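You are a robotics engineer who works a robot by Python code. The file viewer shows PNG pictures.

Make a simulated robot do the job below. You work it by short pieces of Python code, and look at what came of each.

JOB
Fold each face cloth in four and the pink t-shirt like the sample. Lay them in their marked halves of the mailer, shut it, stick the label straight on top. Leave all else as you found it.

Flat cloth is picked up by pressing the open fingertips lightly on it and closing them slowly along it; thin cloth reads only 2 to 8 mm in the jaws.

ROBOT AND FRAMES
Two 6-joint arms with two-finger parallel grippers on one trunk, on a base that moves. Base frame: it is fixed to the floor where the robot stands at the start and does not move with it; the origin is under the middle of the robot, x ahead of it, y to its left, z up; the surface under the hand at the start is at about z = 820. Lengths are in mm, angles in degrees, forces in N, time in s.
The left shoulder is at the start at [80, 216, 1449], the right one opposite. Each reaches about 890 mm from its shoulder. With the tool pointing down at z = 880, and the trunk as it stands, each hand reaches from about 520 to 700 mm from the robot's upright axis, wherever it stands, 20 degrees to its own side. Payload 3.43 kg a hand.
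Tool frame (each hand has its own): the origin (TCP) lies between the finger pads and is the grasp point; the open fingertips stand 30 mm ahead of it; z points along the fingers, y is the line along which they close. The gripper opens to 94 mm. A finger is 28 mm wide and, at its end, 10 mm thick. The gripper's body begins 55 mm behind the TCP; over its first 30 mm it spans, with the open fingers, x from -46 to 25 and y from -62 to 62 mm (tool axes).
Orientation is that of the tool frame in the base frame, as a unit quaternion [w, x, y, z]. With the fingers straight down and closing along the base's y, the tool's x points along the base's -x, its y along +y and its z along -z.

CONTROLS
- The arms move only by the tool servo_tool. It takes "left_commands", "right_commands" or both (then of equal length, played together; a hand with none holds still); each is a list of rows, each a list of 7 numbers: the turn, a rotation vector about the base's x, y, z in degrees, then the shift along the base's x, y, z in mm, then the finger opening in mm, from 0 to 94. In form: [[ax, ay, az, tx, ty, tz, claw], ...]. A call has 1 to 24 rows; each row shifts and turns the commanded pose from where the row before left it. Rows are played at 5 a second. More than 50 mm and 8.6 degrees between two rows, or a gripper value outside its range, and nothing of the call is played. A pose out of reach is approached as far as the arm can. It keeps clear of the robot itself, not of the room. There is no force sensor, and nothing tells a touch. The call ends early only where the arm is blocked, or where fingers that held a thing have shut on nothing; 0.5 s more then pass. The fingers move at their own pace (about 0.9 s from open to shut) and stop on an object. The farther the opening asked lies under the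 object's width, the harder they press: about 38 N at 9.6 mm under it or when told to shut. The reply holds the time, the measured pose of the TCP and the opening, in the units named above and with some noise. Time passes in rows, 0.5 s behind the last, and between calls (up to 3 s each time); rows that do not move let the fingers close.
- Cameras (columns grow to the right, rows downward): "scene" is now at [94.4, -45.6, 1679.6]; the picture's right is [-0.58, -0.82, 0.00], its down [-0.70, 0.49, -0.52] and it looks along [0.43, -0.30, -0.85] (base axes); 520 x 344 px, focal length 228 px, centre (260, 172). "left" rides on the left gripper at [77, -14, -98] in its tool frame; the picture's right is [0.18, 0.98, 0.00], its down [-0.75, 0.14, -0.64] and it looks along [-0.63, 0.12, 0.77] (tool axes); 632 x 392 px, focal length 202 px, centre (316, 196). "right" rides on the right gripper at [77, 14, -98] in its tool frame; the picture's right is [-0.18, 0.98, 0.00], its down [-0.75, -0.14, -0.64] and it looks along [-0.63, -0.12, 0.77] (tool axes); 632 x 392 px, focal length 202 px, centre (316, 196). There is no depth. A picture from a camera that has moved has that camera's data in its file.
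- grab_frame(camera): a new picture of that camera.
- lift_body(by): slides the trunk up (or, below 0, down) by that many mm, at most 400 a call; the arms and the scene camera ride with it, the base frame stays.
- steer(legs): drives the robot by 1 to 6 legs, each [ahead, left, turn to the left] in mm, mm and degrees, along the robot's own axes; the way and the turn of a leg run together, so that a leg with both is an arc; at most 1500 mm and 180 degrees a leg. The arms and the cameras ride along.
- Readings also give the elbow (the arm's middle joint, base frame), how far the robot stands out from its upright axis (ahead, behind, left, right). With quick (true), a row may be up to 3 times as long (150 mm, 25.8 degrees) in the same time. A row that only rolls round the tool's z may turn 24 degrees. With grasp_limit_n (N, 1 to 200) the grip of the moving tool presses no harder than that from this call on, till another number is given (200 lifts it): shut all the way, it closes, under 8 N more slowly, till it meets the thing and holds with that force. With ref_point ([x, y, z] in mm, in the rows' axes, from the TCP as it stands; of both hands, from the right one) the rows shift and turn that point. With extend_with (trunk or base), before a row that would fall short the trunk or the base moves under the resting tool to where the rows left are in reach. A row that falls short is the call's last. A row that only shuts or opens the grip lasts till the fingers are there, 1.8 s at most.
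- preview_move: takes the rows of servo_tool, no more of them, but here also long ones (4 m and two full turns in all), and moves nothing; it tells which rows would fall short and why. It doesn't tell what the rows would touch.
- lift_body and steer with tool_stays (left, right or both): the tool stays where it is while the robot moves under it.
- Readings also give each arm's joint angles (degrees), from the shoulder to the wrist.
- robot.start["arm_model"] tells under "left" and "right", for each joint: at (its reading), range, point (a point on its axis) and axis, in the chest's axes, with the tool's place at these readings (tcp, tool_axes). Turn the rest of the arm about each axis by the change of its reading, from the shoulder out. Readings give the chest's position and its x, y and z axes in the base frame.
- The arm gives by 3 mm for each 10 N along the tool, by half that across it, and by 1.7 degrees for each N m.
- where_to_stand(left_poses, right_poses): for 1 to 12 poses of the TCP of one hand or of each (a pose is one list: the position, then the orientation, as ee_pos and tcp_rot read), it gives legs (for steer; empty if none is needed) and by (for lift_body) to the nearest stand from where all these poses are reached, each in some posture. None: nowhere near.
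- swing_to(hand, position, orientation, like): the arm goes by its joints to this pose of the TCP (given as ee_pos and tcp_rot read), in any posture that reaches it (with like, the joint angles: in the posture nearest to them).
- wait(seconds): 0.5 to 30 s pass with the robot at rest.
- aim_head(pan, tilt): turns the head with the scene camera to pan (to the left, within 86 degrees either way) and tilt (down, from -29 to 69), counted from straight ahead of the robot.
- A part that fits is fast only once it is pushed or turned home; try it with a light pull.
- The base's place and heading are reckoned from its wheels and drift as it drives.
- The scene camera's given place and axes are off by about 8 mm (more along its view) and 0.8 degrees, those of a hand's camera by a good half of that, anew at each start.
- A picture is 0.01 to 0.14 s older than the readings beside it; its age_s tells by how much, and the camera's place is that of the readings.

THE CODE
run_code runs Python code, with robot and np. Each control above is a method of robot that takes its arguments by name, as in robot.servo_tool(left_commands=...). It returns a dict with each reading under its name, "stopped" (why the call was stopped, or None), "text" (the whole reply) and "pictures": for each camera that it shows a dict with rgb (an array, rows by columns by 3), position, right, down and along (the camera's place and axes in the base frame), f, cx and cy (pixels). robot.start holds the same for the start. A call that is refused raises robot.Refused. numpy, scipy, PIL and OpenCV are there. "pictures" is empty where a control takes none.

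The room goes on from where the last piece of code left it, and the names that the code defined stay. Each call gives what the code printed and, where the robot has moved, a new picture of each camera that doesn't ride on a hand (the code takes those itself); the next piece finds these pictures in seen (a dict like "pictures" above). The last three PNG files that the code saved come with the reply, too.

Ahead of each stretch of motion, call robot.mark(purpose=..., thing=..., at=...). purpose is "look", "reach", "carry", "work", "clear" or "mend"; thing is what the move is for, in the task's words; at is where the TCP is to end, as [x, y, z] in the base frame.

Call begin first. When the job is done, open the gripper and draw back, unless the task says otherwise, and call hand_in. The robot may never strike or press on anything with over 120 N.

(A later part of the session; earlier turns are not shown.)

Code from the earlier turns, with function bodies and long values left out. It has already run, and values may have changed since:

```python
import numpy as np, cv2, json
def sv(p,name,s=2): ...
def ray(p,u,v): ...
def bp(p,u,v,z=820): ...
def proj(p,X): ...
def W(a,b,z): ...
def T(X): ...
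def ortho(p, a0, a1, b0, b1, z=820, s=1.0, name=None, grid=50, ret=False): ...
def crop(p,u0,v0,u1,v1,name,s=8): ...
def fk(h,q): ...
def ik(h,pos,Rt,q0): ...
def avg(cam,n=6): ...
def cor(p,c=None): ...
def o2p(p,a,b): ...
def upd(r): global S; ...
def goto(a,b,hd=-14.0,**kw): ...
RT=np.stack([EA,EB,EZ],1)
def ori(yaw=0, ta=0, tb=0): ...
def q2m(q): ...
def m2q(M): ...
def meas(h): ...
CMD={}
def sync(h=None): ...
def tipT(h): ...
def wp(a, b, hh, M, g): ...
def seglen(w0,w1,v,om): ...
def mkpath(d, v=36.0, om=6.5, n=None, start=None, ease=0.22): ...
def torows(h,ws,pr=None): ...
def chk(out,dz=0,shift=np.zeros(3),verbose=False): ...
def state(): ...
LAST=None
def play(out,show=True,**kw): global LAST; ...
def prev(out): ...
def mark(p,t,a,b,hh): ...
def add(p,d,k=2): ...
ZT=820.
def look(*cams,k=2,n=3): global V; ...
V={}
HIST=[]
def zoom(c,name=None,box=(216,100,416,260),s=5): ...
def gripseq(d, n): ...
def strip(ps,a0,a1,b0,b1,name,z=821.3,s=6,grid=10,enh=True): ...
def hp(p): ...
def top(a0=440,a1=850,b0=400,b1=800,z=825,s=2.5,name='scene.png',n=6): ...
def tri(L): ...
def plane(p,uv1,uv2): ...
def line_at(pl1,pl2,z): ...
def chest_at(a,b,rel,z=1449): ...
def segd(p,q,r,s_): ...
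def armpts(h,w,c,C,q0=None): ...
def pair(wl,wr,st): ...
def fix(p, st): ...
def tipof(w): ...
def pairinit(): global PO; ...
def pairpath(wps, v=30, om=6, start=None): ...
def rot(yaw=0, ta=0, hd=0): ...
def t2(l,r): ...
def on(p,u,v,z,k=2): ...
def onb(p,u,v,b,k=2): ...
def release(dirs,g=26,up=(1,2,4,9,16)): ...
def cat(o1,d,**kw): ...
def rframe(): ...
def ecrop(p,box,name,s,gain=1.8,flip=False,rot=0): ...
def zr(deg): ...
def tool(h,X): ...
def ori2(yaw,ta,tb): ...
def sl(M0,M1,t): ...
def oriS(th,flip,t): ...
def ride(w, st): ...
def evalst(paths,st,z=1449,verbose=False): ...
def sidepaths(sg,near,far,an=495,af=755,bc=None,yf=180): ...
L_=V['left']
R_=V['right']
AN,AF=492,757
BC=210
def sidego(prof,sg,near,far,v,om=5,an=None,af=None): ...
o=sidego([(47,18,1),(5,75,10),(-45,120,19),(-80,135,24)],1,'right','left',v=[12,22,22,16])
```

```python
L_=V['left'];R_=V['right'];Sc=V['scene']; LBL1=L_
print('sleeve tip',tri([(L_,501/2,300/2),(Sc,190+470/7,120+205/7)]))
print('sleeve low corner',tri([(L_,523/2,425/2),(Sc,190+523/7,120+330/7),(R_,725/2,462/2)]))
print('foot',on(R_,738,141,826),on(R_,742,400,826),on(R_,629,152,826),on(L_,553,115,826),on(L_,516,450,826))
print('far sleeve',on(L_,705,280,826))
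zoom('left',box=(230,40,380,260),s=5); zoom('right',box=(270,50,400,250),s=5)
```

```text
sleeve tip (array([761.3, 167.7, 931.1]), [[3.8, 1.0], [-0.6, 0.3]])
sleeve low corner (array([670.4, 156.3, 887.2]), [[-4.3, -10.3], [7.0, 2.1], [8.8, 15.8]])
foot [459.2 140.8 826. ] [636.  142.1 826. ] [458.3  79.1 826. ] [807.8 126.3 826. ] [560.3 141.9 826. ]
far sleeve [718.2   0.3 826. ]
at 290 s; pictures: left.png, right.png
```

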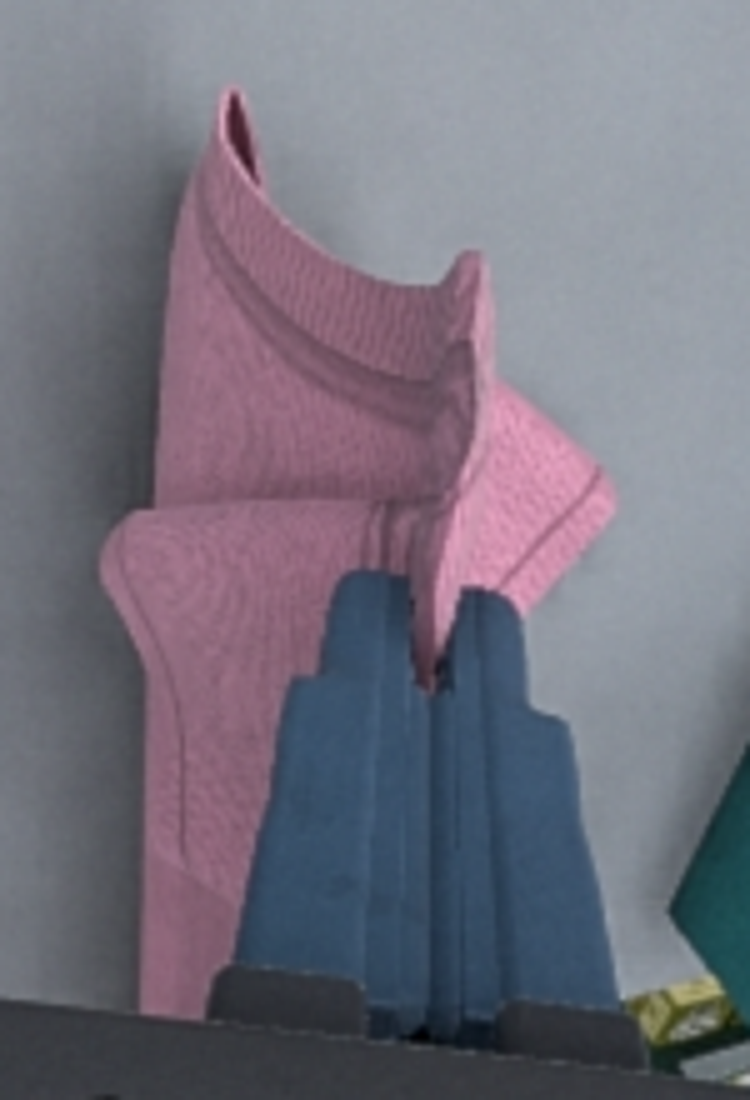

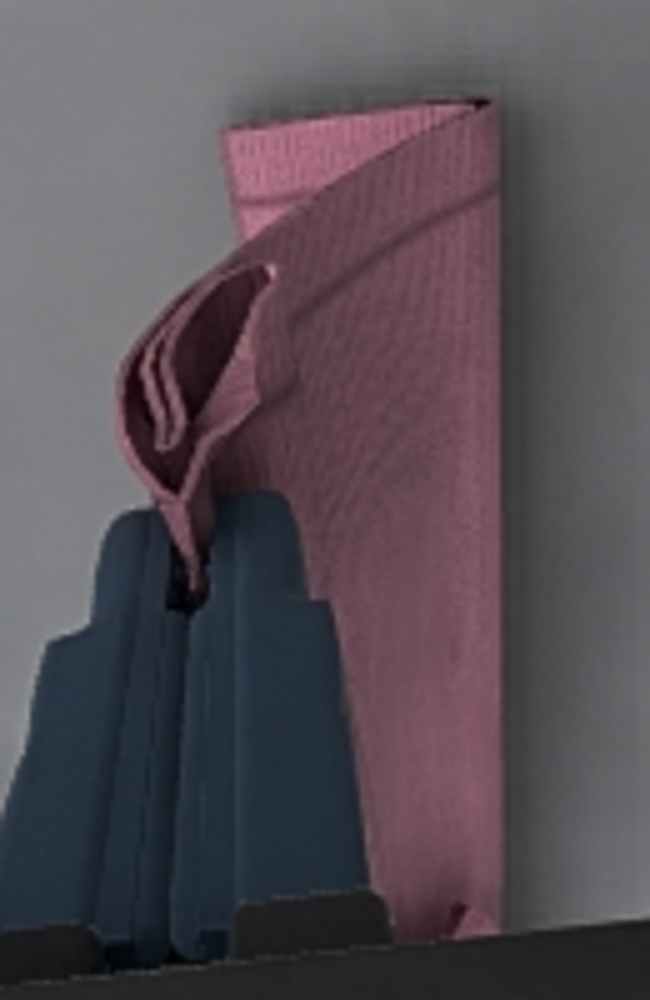

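```python
def ona(p,u,v,a,k=2):
    q=cor(p); d=ray(q,u/k,v/k); P0=T(q['position']); D=T(d); t=(a-P0[0])/D[0]; return (P0+t*D-[0,0,ZT]).round(1)
for a in (710,717,725,735): print(a,ona(L_,501,300,a),ona(L_,512,285,a))
for a in (640,648): print(a,ona(L_,523,425,a),ona(R_,725,462,a))
print('hem flap tip',ona(R_,648,206,458),'inner crease',ona(R_,606,280,458),'outer',ona(R_,610,298,458))
```

```text
710 [710.  154.4  15.2] [710.  144.   -4.4]
717 [717.  156.5  28.1] [717.  146.8   9.6]
725 [725.  159.   42.8] [725.  149.9  25.5]
735 [735.  162.1  61.2] [735.  153.8  45.5]
640 [640.  148.1  55.1] [640.  144.2  66.4]
648 [648.  149.9  62.9] [648.  142.3  60.1]
hem flap tip [458.  132.3 105.2] inner crease [458.  144.2 161.6] outer [458.  149.8 170.3]
at 290 s; pictures: none, as the robot has not moved
```

```python
mark('work','pink t-shirt',AF,BC+56,14)
o=sidego([(-62,122,26),(-42,108,28),(-12,86,30),(10,63,32)],1,'right','left',v=14)
if chk(o):
    play(o); look('left','right'); zoom('scene',box=(190,120,330,260),s=7)
```

```text
right rows 11 err 0.0 [] min [ -45.   -6.  101.  -32. -105.  -18.] max [ -25.   -4.  115.  -25. -101.    5.] step [2. 1. 2. 1. 1. 3.]
left rows 11 err 0.0 [] min [ -15.   15.   70.   16.  -80. -142.] max [  -6.   29.   77.   25.  -71. -130.] step [1. 2. 2. 1. 1. 2.]
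left tip [756.8 221.3  62.6] gap 3.8 meas-cmd [-0.1  1.3 -0.3] [ 0.2  0.  -0.2] q [  -6.   15.   77.   25.  -72. -143.]
right tip [492.5 221.4  63.3] gap 3.5 meas-cmd [0.5 1.2 0.5] [ 0.4 -0.  -0.1] q [ -45.   -5.  102.  -32. -101.    5.]
t 292.8 chest z 1449.1
at 293 s; pictures: scene, left.png, right.png, scene.png
```

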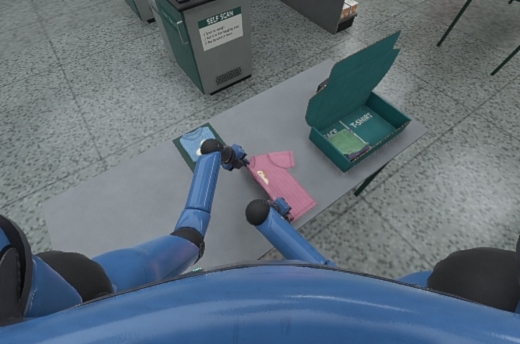

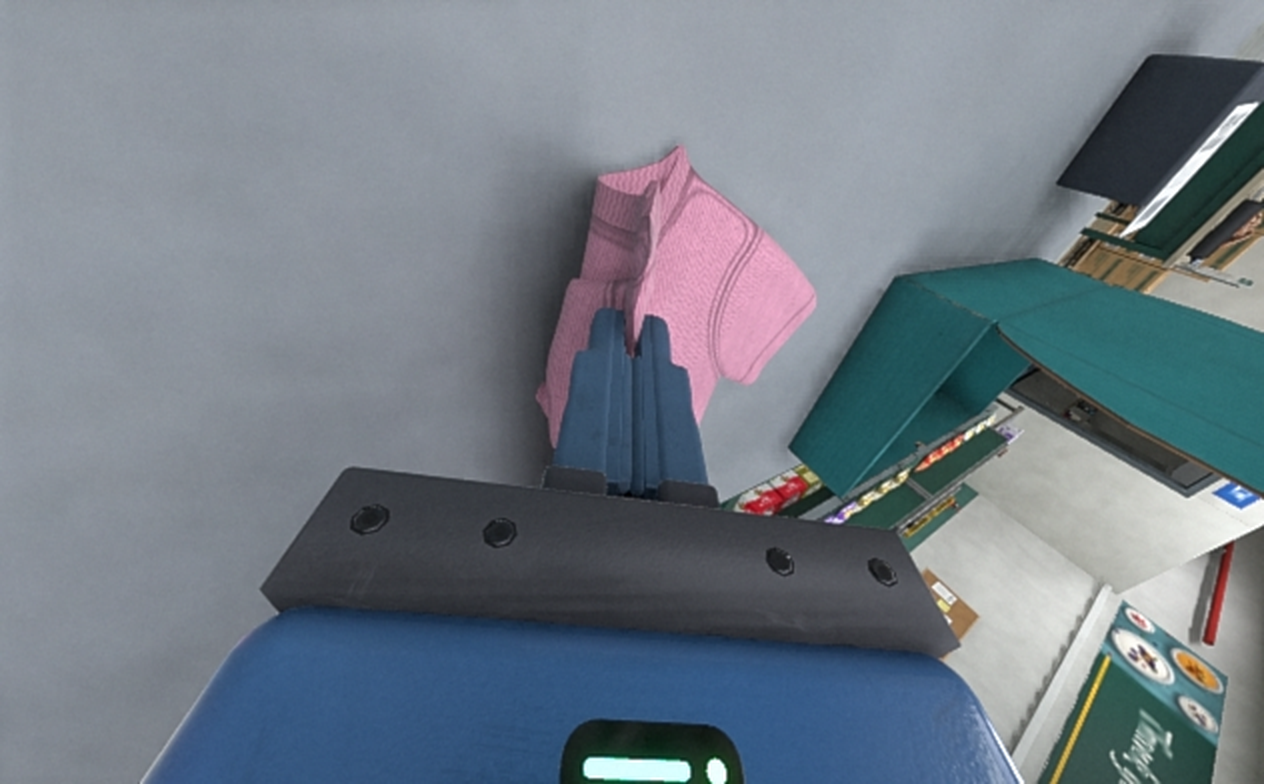

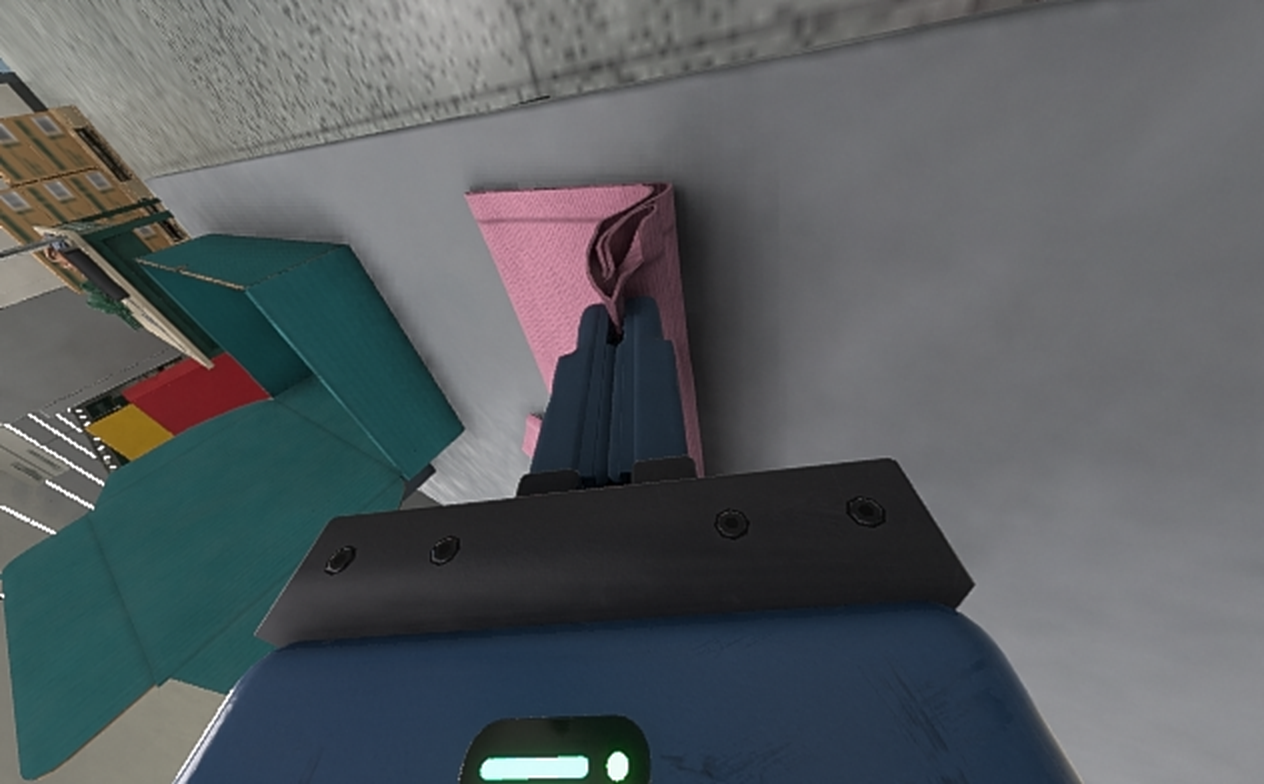

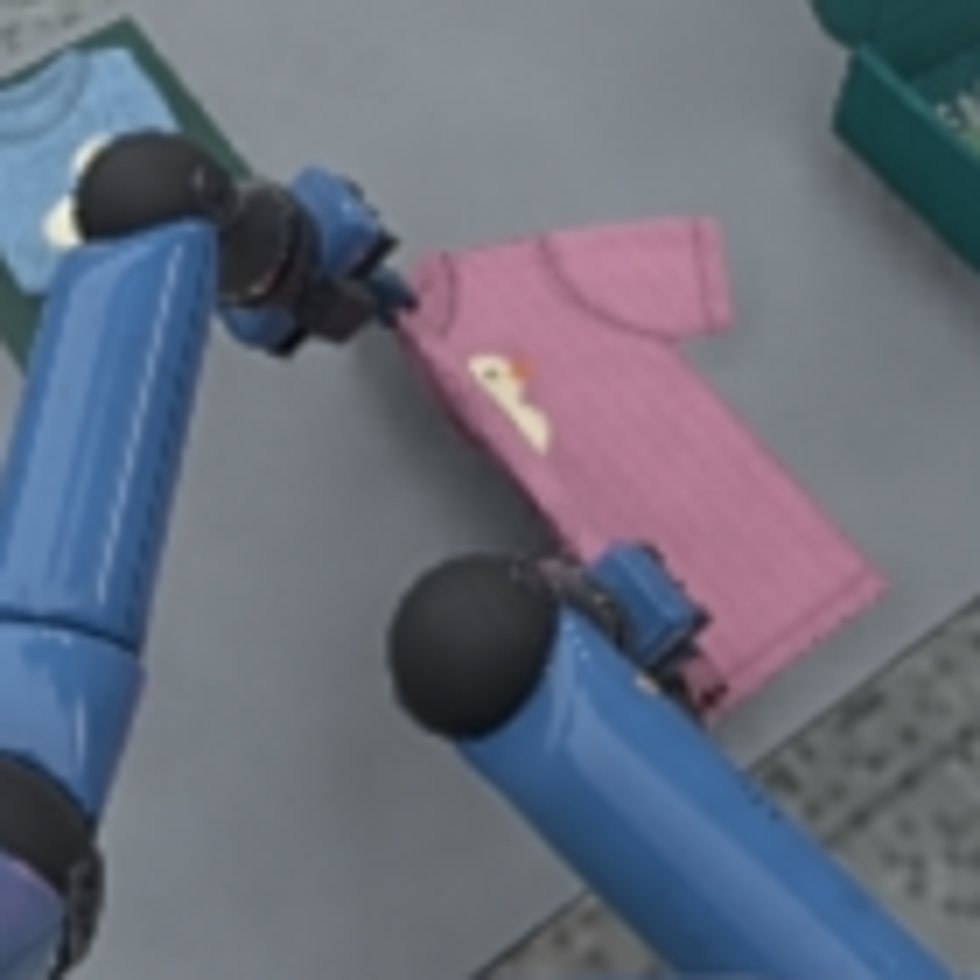

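```python
mark('work','pink t-shirt',AF,BC+146,13)
o=sidego([(33,36,34),(56,17,35),(95,13,35),(146,12,35)],1,'right','left',v=[13,13,18,18])
if chk(o):
    play(o); look('left','right'); top(440,860,40,540,z=828,s=2.6,name='scene.png',n=4)
```

```text
right rows 12 err 0.0 [] min [ -68.   -5.   80.  -33. -103.    6.] max [-46.   5. 100. -30. -98.  30.] step [3. 1. 3. 1. 1. 3.]
left rows 12 err 0.0 [] min [  -6.    3.   74.   25.  -72. -163.] max [  11.   15.   82.   33.  -65. -143.] step [2. 2. 2. 1. 1. 2.]
left tip [757.2 315.7  12.7] gap 3.8 meas-cmd [  0.2 -40.4   0.8] [ 0.4 -0.   0.1] q [   6.    6.   79.   32.  -69. -158.]
right tip [492.3 300.2  13.4] gap 3.5 meas-cmd [  0.4 -56.    1.5] [ 0.4  0.1 -0.1] q [ -60.    0.   86.  -32. -100.   23.]
t 295.3 chest z 1449.1
at 295 s; pictures: scene, left.png, right.png, scene.png
```

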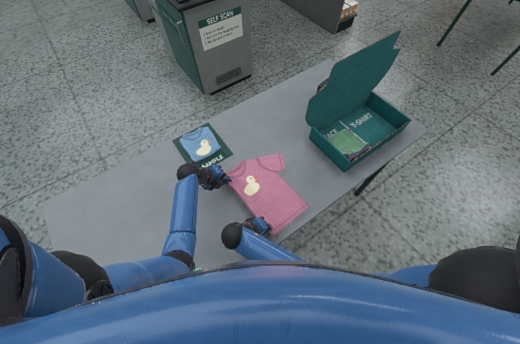

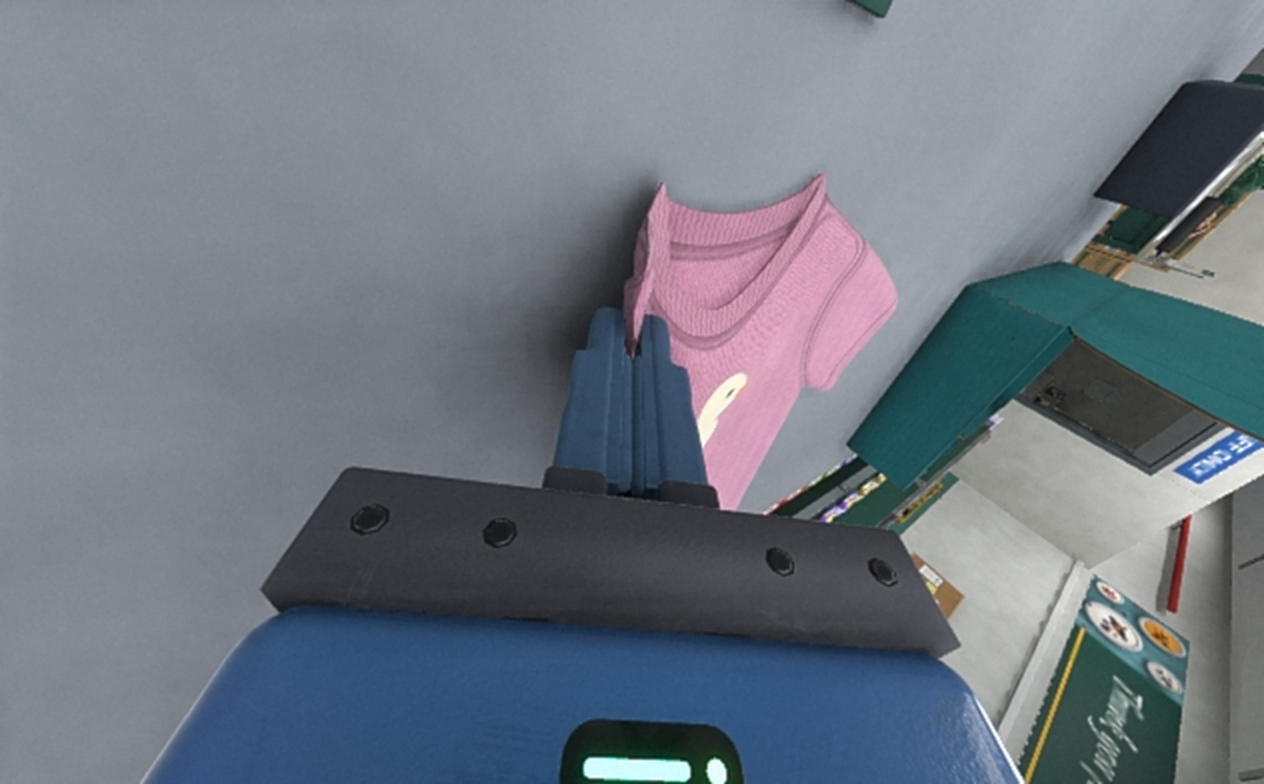

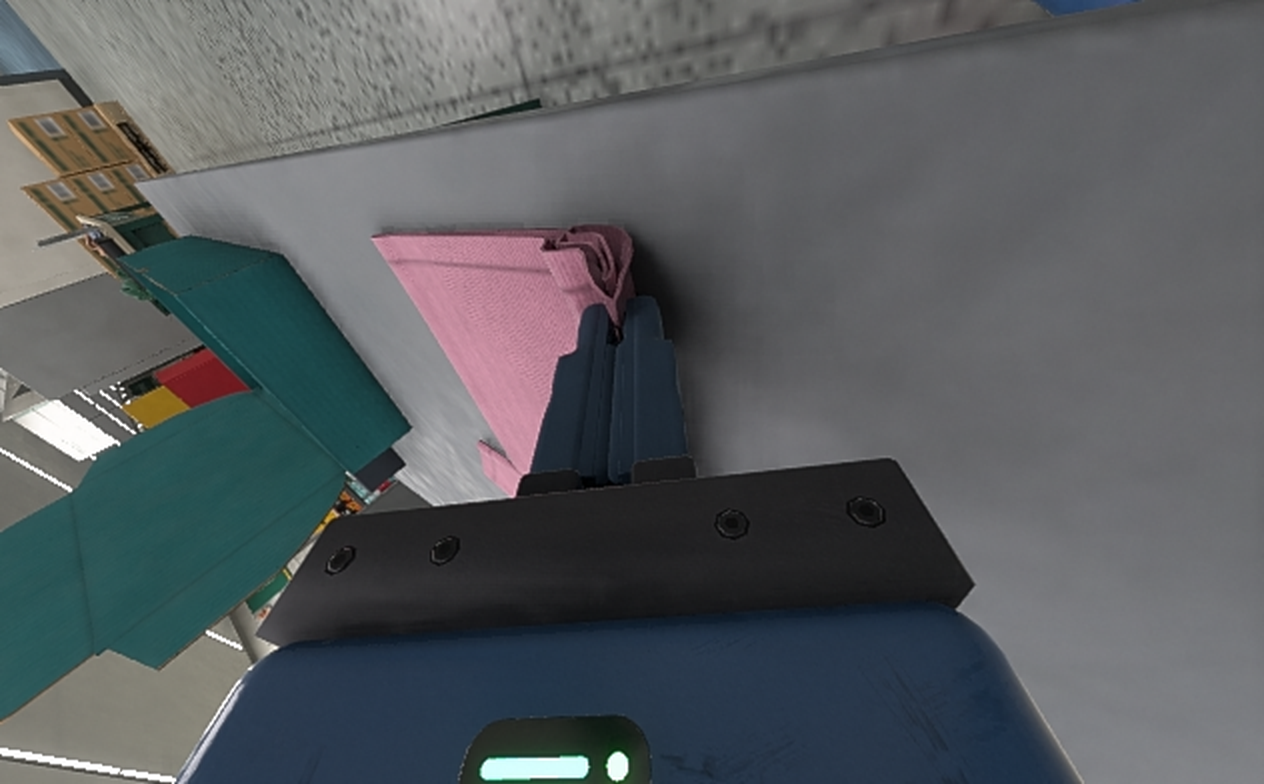

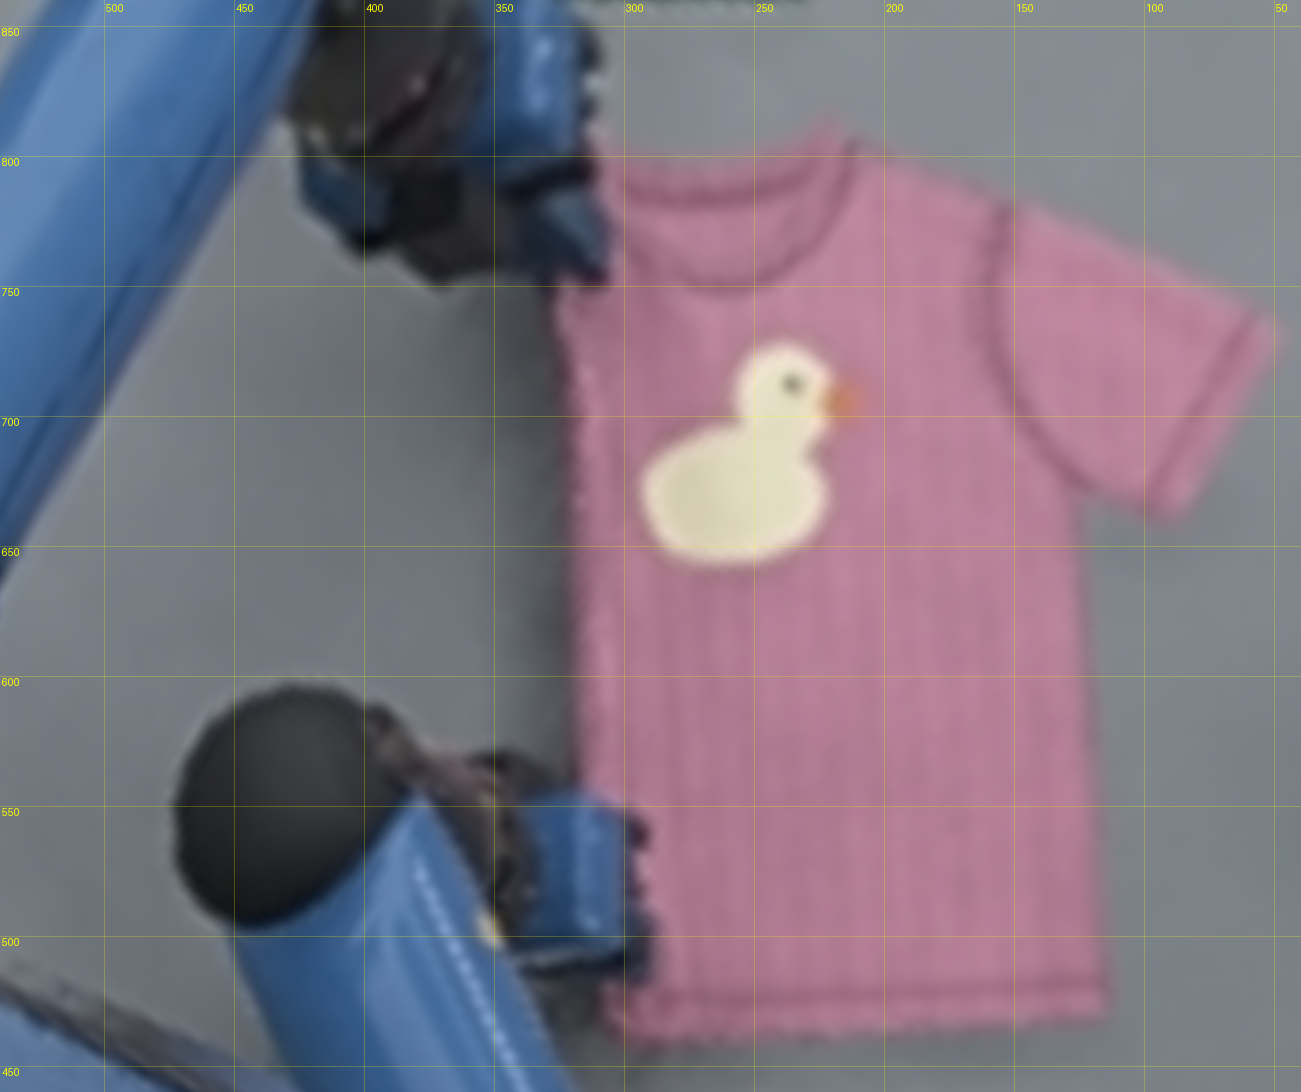

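```python
print(LAST['text'][:1500]); sync()
zoom('right',box=(240,95,350,175),s=11); zoom('left',box=(280,70,430,200),s=7)
```

```text
time_s: 295.3
left_ee_pos: [815.2, 139.7, 857.4]
left_tcp_rot: [0.295, 0.948, -0.116, -0.036]
left_finger_gap: 3.8
left_joint angles: [5.5, 5.9, 0.0, 78.9, 31.9, -69.1, -157.8]
left_elbow: [616.0, 469.0, 1093.0]
right_ee_pos: [554.5, 188.7, 858.1]
right_tcp_rot: [-0.037, 0.117, 0.948, -0.295]
right_finger_gap: 3.5
right_joint angles: [-59.7, 0.2, 0.0, 85.7, -31.7, -100.3, 23.1]
right_elbow: [274.0, 244.0, 1087.0]
right hand out of reach, approached as far as the arm can: row 9 (row 9: the arm would meet the robot's body; short by 16.0 mm and 0.0 degrees)
left joints allow a turn about the tool's z of: [10.0, -330.0]
right joints allow a turn about the tool's z of: [140.0, -190.0]
trunk travel left (down, up): [-781.0, 59.0]
robot x, y, heading: [345.0, 438.9, -49.1]
stands out: [580.0, 410.0, 340.0, 350.0]
chest position: [347.4, 438.0, 1449.1]
chest axes: [[0.6553, -0.7554, -0.0003], [0.7554, 0.6553, 0.0003], [0.0, -0.0004, 1.0]]
head pan, tilt: [-0.1, 60.0]
at 295 s; pictures: right.png, left.png
```

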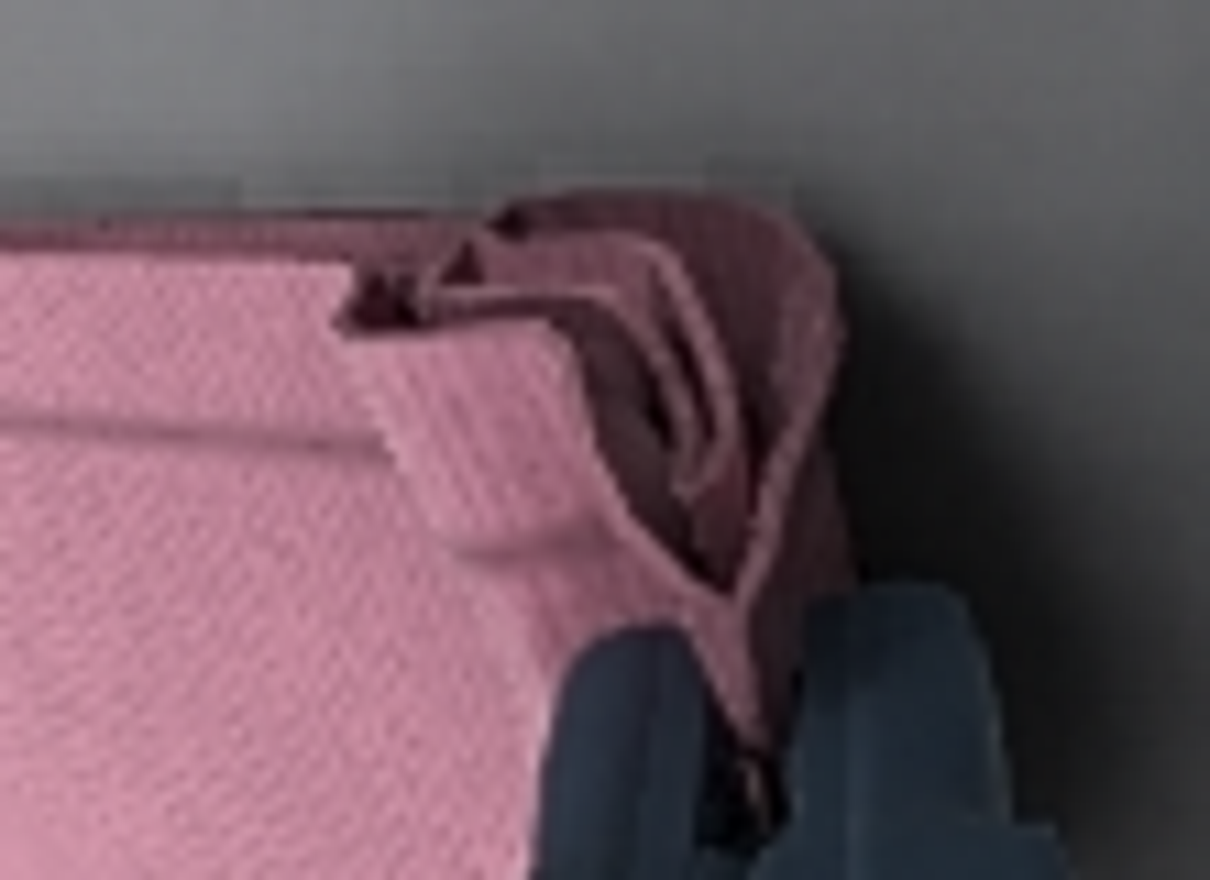

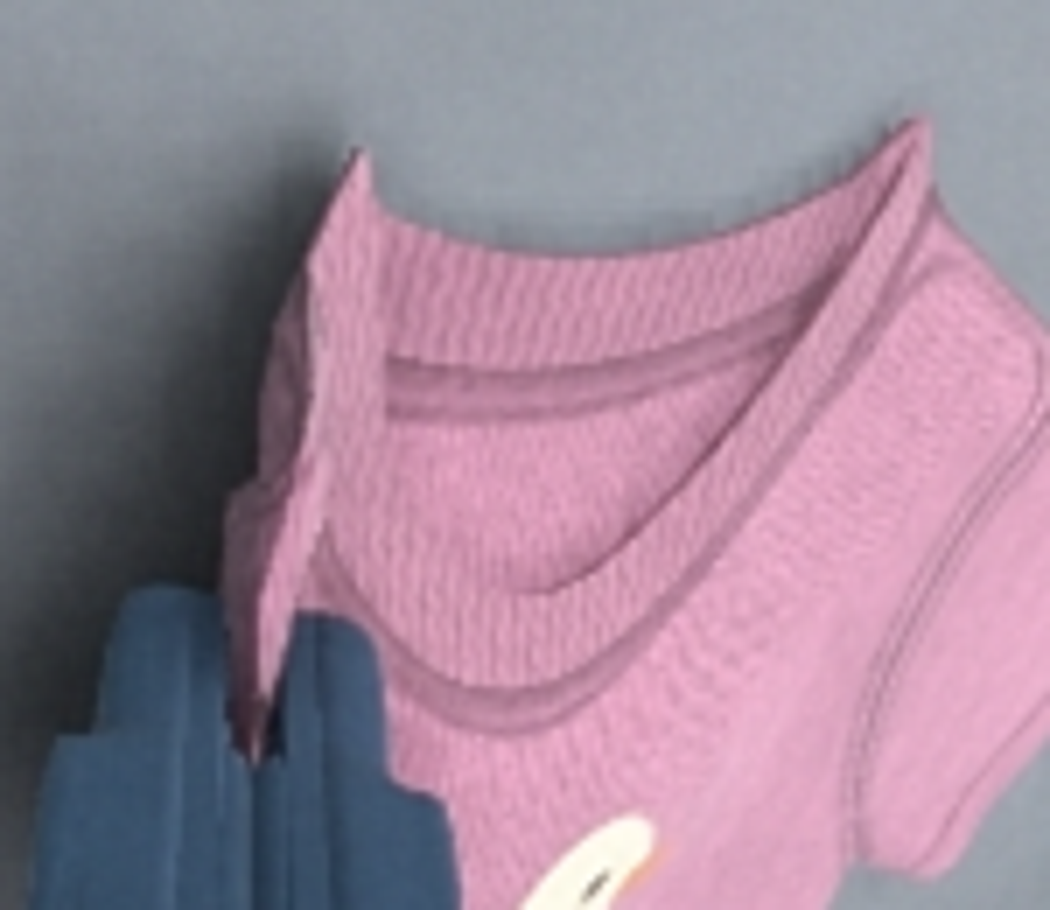

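```python
def pv(out,quiet=False):
    # preview of the first 24 rows (longer paths are thinned out)
    N=len(next(iter(out.values()))); idx=list(range(N)) if N<=24 else sorted(set(np.linspace(0,N-1,24).round().astype(int)))
    args={h+'_commands':torows(h,[ws[i] for i in idx]) for h,ws in out.items()}
    r=robot.preview_move(**args); t=r['text']
    if not quiet: print('PV:',t[:700])
    return r
_play0=play
def play(out,show=True,**kw):
    global LAST
    N=len(next(iter(out.values()))); k=int(np.ceil(N/24)); cuts=np.linspace(0,N,k+1).round().astype(int)
    for i in range(k):
        args={h+'_commands':torows(h,ws[cuts[i]:cuts[i+1]]) for h,ws in out.items()}
        r=upd(robot.servo_tool(**args,**kw)); LAST=r
        for h,ws in out.items(): CMD[h]=ws[cuts[i+1]-1]
        if r['stopped'] or 'out of reach' in r['text']:
            print([l for l in r['text'].split('\n') if 'reach' in l or 'stop' in l or 'block' in l]); state()
            for h in out: sync(h)
            return False
    if show: state()
    return True
tl,tr=T(tipof(CMD['left'])),T(tipof(CMD['right']))
def relpath(t,yaw,sg):
    return [wp(t[0],t[1]+sg*db,h,ori2(yaw,0,-sg*tt),g) for db,h,tt,g in [(1,14,34,10),(3,17,33,22),(8,22,30,28),(16,34,25,32),(22,60,14,38),(20,95,2,44)]]
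o=mkpath({'left':relpath(tl,180,1),'right':relpath(tr,0,1)},v=[2,3.5,7,14,25,30],om=6)
chk(o); r=pv(o); print(r.keys())
```

```text
left rows 10 err 0.0 [] min [  -6.    6.   79.    2. -103. -158.] max [   5.   15.   89.   32.  -69. -138.] step [2. 2. 3. 5. 5. 4.]
right rows 10 err 0.0 [] min [ -60.   -4.   86.  -31. -109.    7.] max [ -42.    0.  113.   -2. -100.   23.] step [4. 1. 5. 5. 2. 3.]
PV: every row is in reach
dict_keys(['stopped', 'text', 'every row is in reach', 'pictures'])
at 295 s; pictures: scene
```

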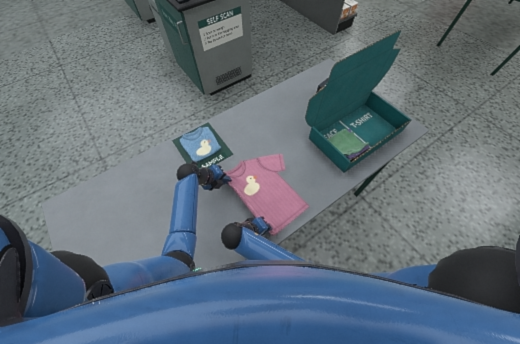

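```python
def siderel(sg,yaws):
    o={}
    for h,yaw in yaws.items():
        t=T(tipof(CMD[h]))-[0,0,ZT]
        o[h]=[wp(t[0],t[1]+sg*db,t[2]+dh,ori2(yaw,0,-sg*tt),g) for db,dh,tt,g in [(0.6,1.2,34.3,10),(1.5,2.6,33.5,18),(3,4.5,32.5,25),(6,7.5,31,28),(11,13,28.5,30),(17,25,24,33),(21,45,17,37),(22,68,9.5,41),(21,84,2,45)]]
    return o
mark('clear','pink t-shirt',AF,335,95)
o=siderel(1,{'left':180,'right':0})
if 'every row is in reach' in pv(o):
    play(o); look('left','right'); top(440,860,40,540,z=828,s=2.6,name='scene.png',n=4)
```

```text
PV: every row is in reach
left tip [756.4 336.4  96.6] gap 45.6 meas-cmd [-0.7 -0.1 -0.1] [-0.3  0.2 -0.1] q [  -6.   15.   89.    2. -103. -139.]
right tip [492.6 320.7  97.9] gap 44.8 meas-cmd [ 0.2 -0.5  0.5] [-0.2 -0.3  0.1] q [ -43.   -4.  113.   -2. -109.    7.]
t 297.6 chest z 1449.1
at 298 s; pictures: scene, left.png, right.png, scene.png
```

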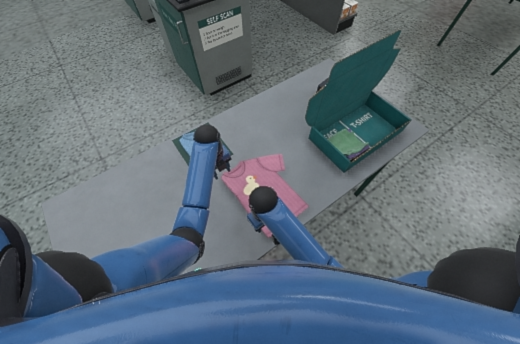

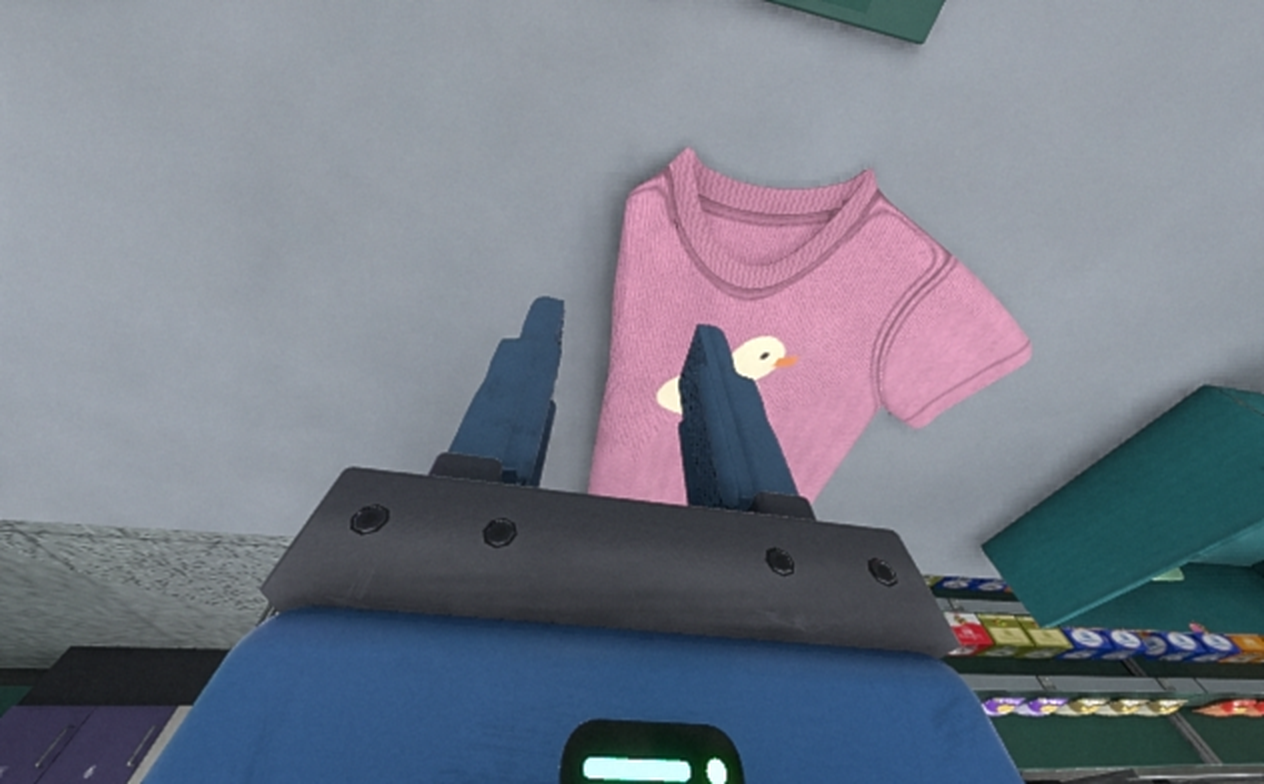

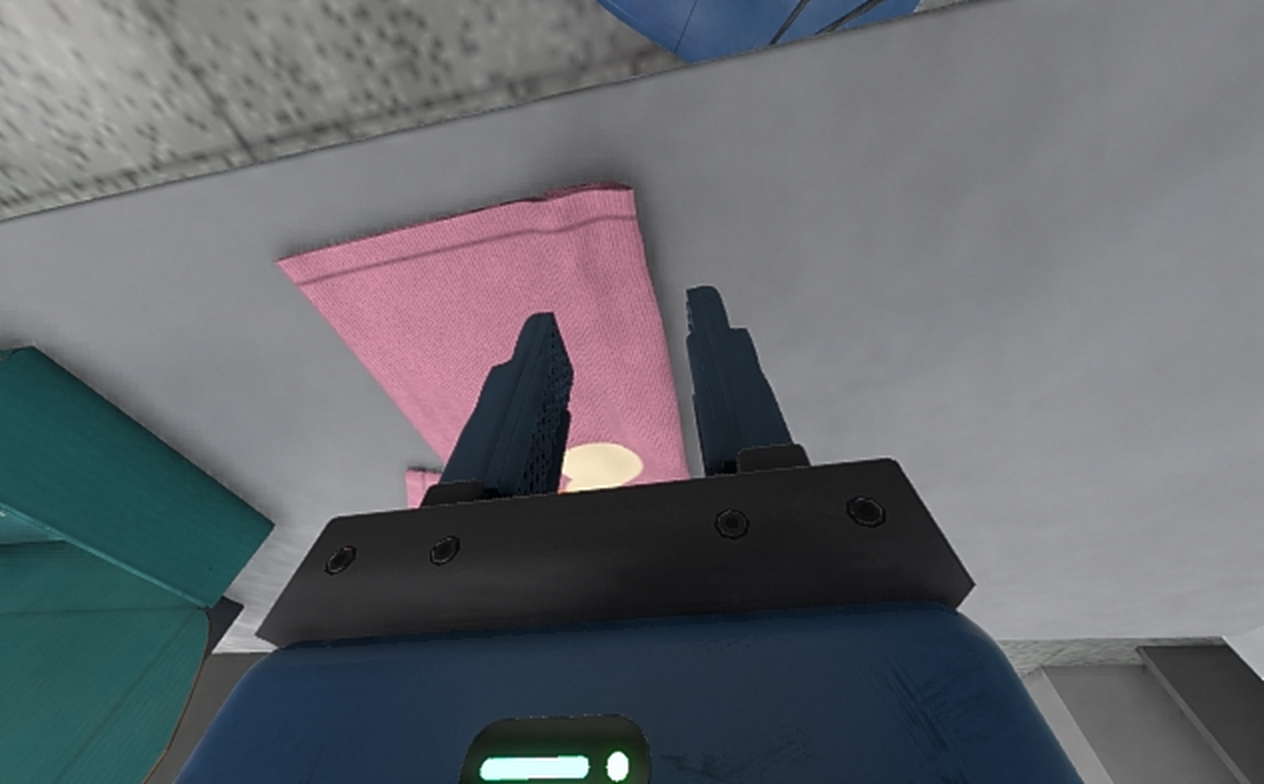

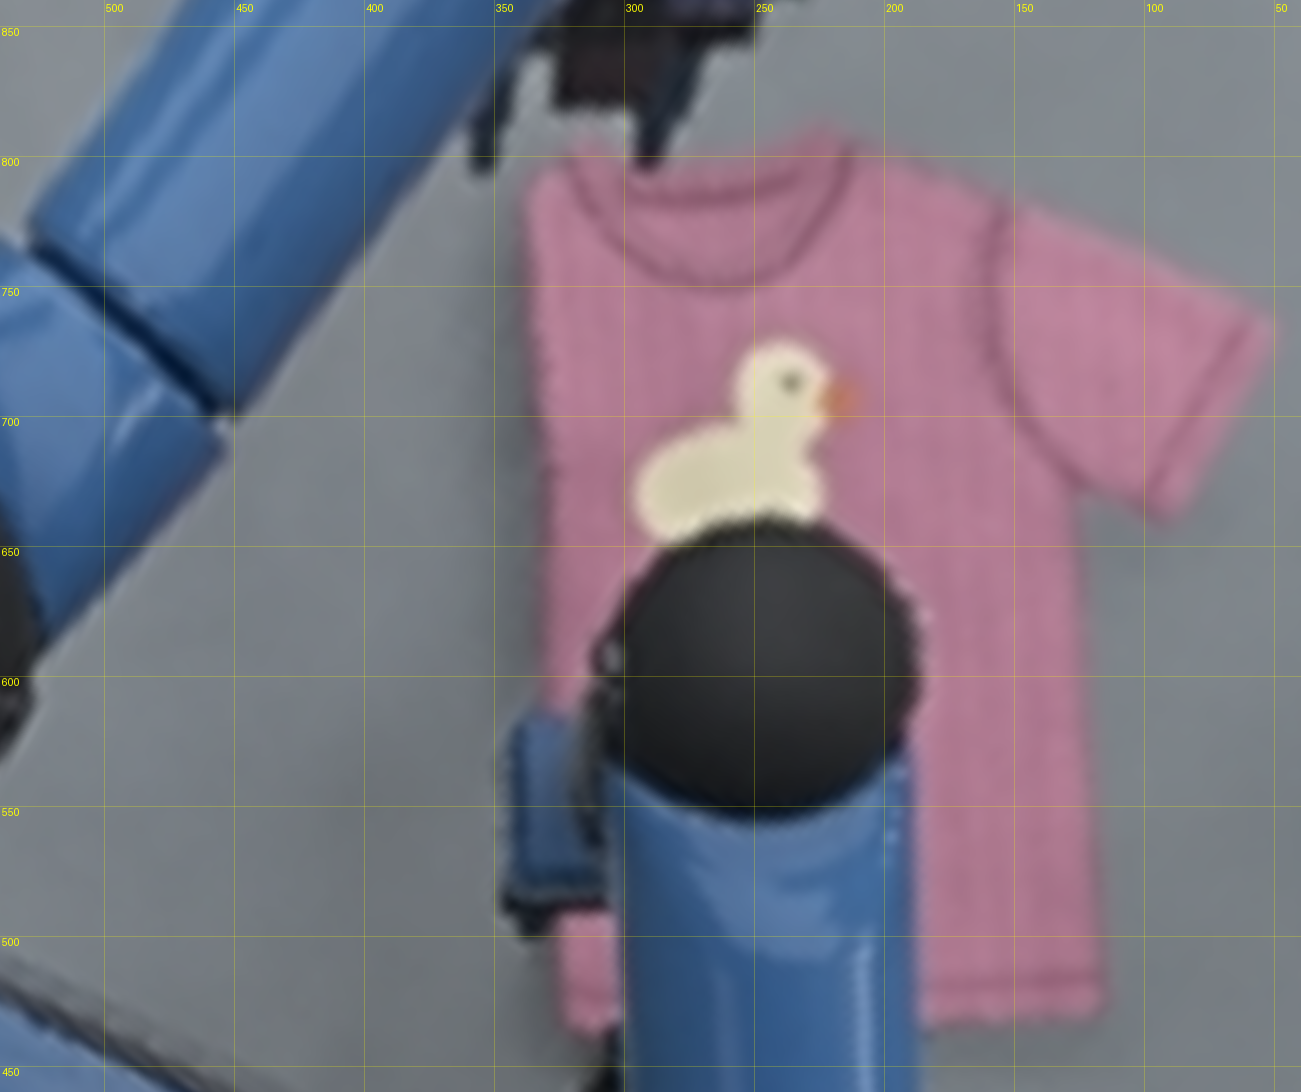

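```python
Sc=HIST[[i for i,p in enumerate(HIST) if p['cam']=='scene'][-1]]
print('wing corner',tri([(LBL1,1228/2,594/2),(Sc,285+175/7,20+555/7)]))
print('hinge L',tri([(LBL1,893/2,317/2),(Sc,285+190/7,20+745/7)]))
L_=V['left'];R_=V['right']
print('hem',on(R_,634,187,830),on(R_,278,262,825),'collar',on(L_,688,148,832),on(L_,873,170,828),'sleeve',on(L_,1031,350,826),'armpit',on(L_,880,404,826),'left edge',on(L_,627,200,830),on(L_,590,490,830))
def shirtframe(a0,b0,th):
    global SH; SH=(a0,b0,th)
def swp(u,s,h,yaw,tb,g):
    # u along the shirt (from its middle), s to its left
    a0,b0,th=SH; c,sn=np.cos(np.radians(th)),np.sin(np.radians(th))
    return wp(a0+u*c-s*sn,b0+u*sn+s*c,h,RT@zr(th)@RT.T@ori2(yaw,0,tb),g)
shirtframe(638,256,3)
prof=[(77,0,0),(54,0,0),(5,75,10),(-75,130,22),(-42,108,26),(10,63,29),(56,17,31),(70,14,31)]
paths={'left':[swp(-140,-s,h,0,t,0) for s,h,t in prof],'right':[swp(123,-s,h,180,t,0) for s,h,t in prof]}
for st in [(232,-66,38),(232,-50,35),(230,-90,40)]:
    print(evalst(paths,st)[2])
    c,C=chest_at(*st); q,e,P=armpts('right',paths['right'][-1],c,C); print([ (T(x)-[0,0,ZT]).round() for x in P])
```

```text
wing corner (array([ 730.2,  -54.1, 1101. ]), [[0.9, 0.1], [0.0, 0.1]])
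hinge L (array([ 730.2, -112.1,  910.6]), [[1.2, -0.1], [-0.1, 0.3]])
hem [465.3 324.9 830. ] [471.3 115.6 825. ] collar [809.5 314.7 832. ] [816.6 223.1 828. ] sleeve [737.8  54.  826. ] armpit [676.9 128.6 826. ] left edge [782.4 337.8 830. ] [549.2 327.1 830. ]
(232, -66, 38) err 0.0 dmin 154 | l [-53, -2, 86, -30, -106, -18][-24, 1, 111, 0, -91, 17] | r [-15, 13, 48, 0, -85, -153][1, 33, 72, 27, -67, -131]
[array([ 427., -187.,  629.]), array([ 521., -116.,  284.]), array([771.,  72., 215.]), array([767., 146.,  91.])]
(232, -50, 35) err 0.0 dmin 151 | l [-54, -4, 87, -29, -107, -16][-24, 0, 114, 0, -91, 20] | r [-17, 13, 48, 0, -85, -154][-1, 33, 72, 28, -68, -132]
[array([ 421., -181.,  629.]), array([ 518., -111.,  285.]), array([771.,  72., 215.]), array([767., 146.,  91.])]
(230, -90, 40) err 0.0 dmin 162 | l [-51, -1, 86, -30, -104, -21][-23, 3, 108, 0, -91, 13] | r [-14, 15, 42, 0, -84, -151][1, 36, 70, 27, -66, -130]
[array([ 430., -204.,  629.]), array([ 529., -124.,  288.]), array([771.,  72., 215.]), array([767., 146.,  91.])]
at 298 s; pictures: none, as the robot has not moved
```

```python
st=(232,-66,38)
wl=ride(swp(-140,-77,75,0,0,50),st); wr=ride(swp(123,-77,75,180,0,50),st)
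print(T(wl[0]),T(wr[0]))
l0=CMD['left']; r0=CMD['right']
def yawof(M): x=RT.T@M[:,0]; return np.degrees(np.arctan2(-x[1],-x[0]))
print(yawof(l0[1]),yawof(wl[1]),yawof(r0[1]),yawof(wr[1]))
def midw(w0,w1,t,up=0,d=(0,0)): return (w0[0]*(1-t)+w1[0]*t+RT@np.array([d[0],d[1],up]),sl(w0[1],w1[1],t),w0[2]*(1-t)+w1[2]*t)
o=mkpath({'left':[midw(l0,wl,.5,0,(0,25)),wl],'right':[midw(r0,wr,.5,0,(0,-25)),wr]},v=40,om=8.3)
chk(o); pv(o)
a0,b0,r0_=rframe(); print(evalst({h:o[h][::2] for h in o},(a0,b0,r0_))[2])
```

```text
[534.63624744 319.89675187 925.        ] [624.15606915  72.60097447 925.        ]
180.0 -70.1 4.2985653049793224e-16 109.9
left rows 16 err 0.0 [] min [ -35.   -3.   91.   -0. -105. -135.] max [  -7.   14.  108.    1. -103.    0.] step [ 3.  2.  3.  0.  1. 10.]
right rows 16 err 0.0 [] min [ -41.   -4.   73.   -2. -109. -135.] max [-10.  24. 113.  -0. -96.   2.] step [ 4.  2.  4.  0.  1. 11.]
PV: every row is in reach
(np.float64(228.5725055865246), np.float64(509.3258482444202), -35.1) err 0.0 dmin 190 | l [-34, -2, 90, 0, -105, -135][-6, 14, 108, 1, -103, -5] | r [-41, -3, 73, -2, -109, -131][-10, 23, 112, 0, -97, 1]
at 298 s; pictures: scene
```

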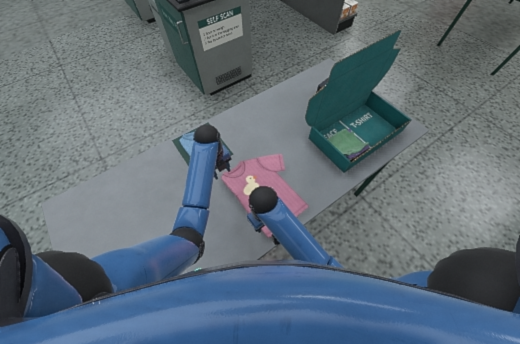

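```python
mark('reach','pink t-shirt',765,186,75)
if play(o,show=False):
    goto(st[0],st[1],st[2]-14); sync(); state()
    look('left','right'); top(440,860,0,500,z=828,s=2.6,name='scene.png',n=4)
```

```text
robot [241.4 -75.3   0. ] 22.8
left tip [514.1 155.9  74.2] gap 48.6 meas-cmd [0. 0. 0.] [0. 0. 0.] q [ -36.   -2.  107.   -0. -104.    0.]
right tip [777.1 164.8  75. ] gap 50.8 meas-cmd [0. 0. 0.] [0. 0. 0.] q [  -9.   24.   73.    0.  -96. -136.]
t 305.2 chest z 1449.1
at 305 s; pictures: scene, left.png, right.png, scene.png
```

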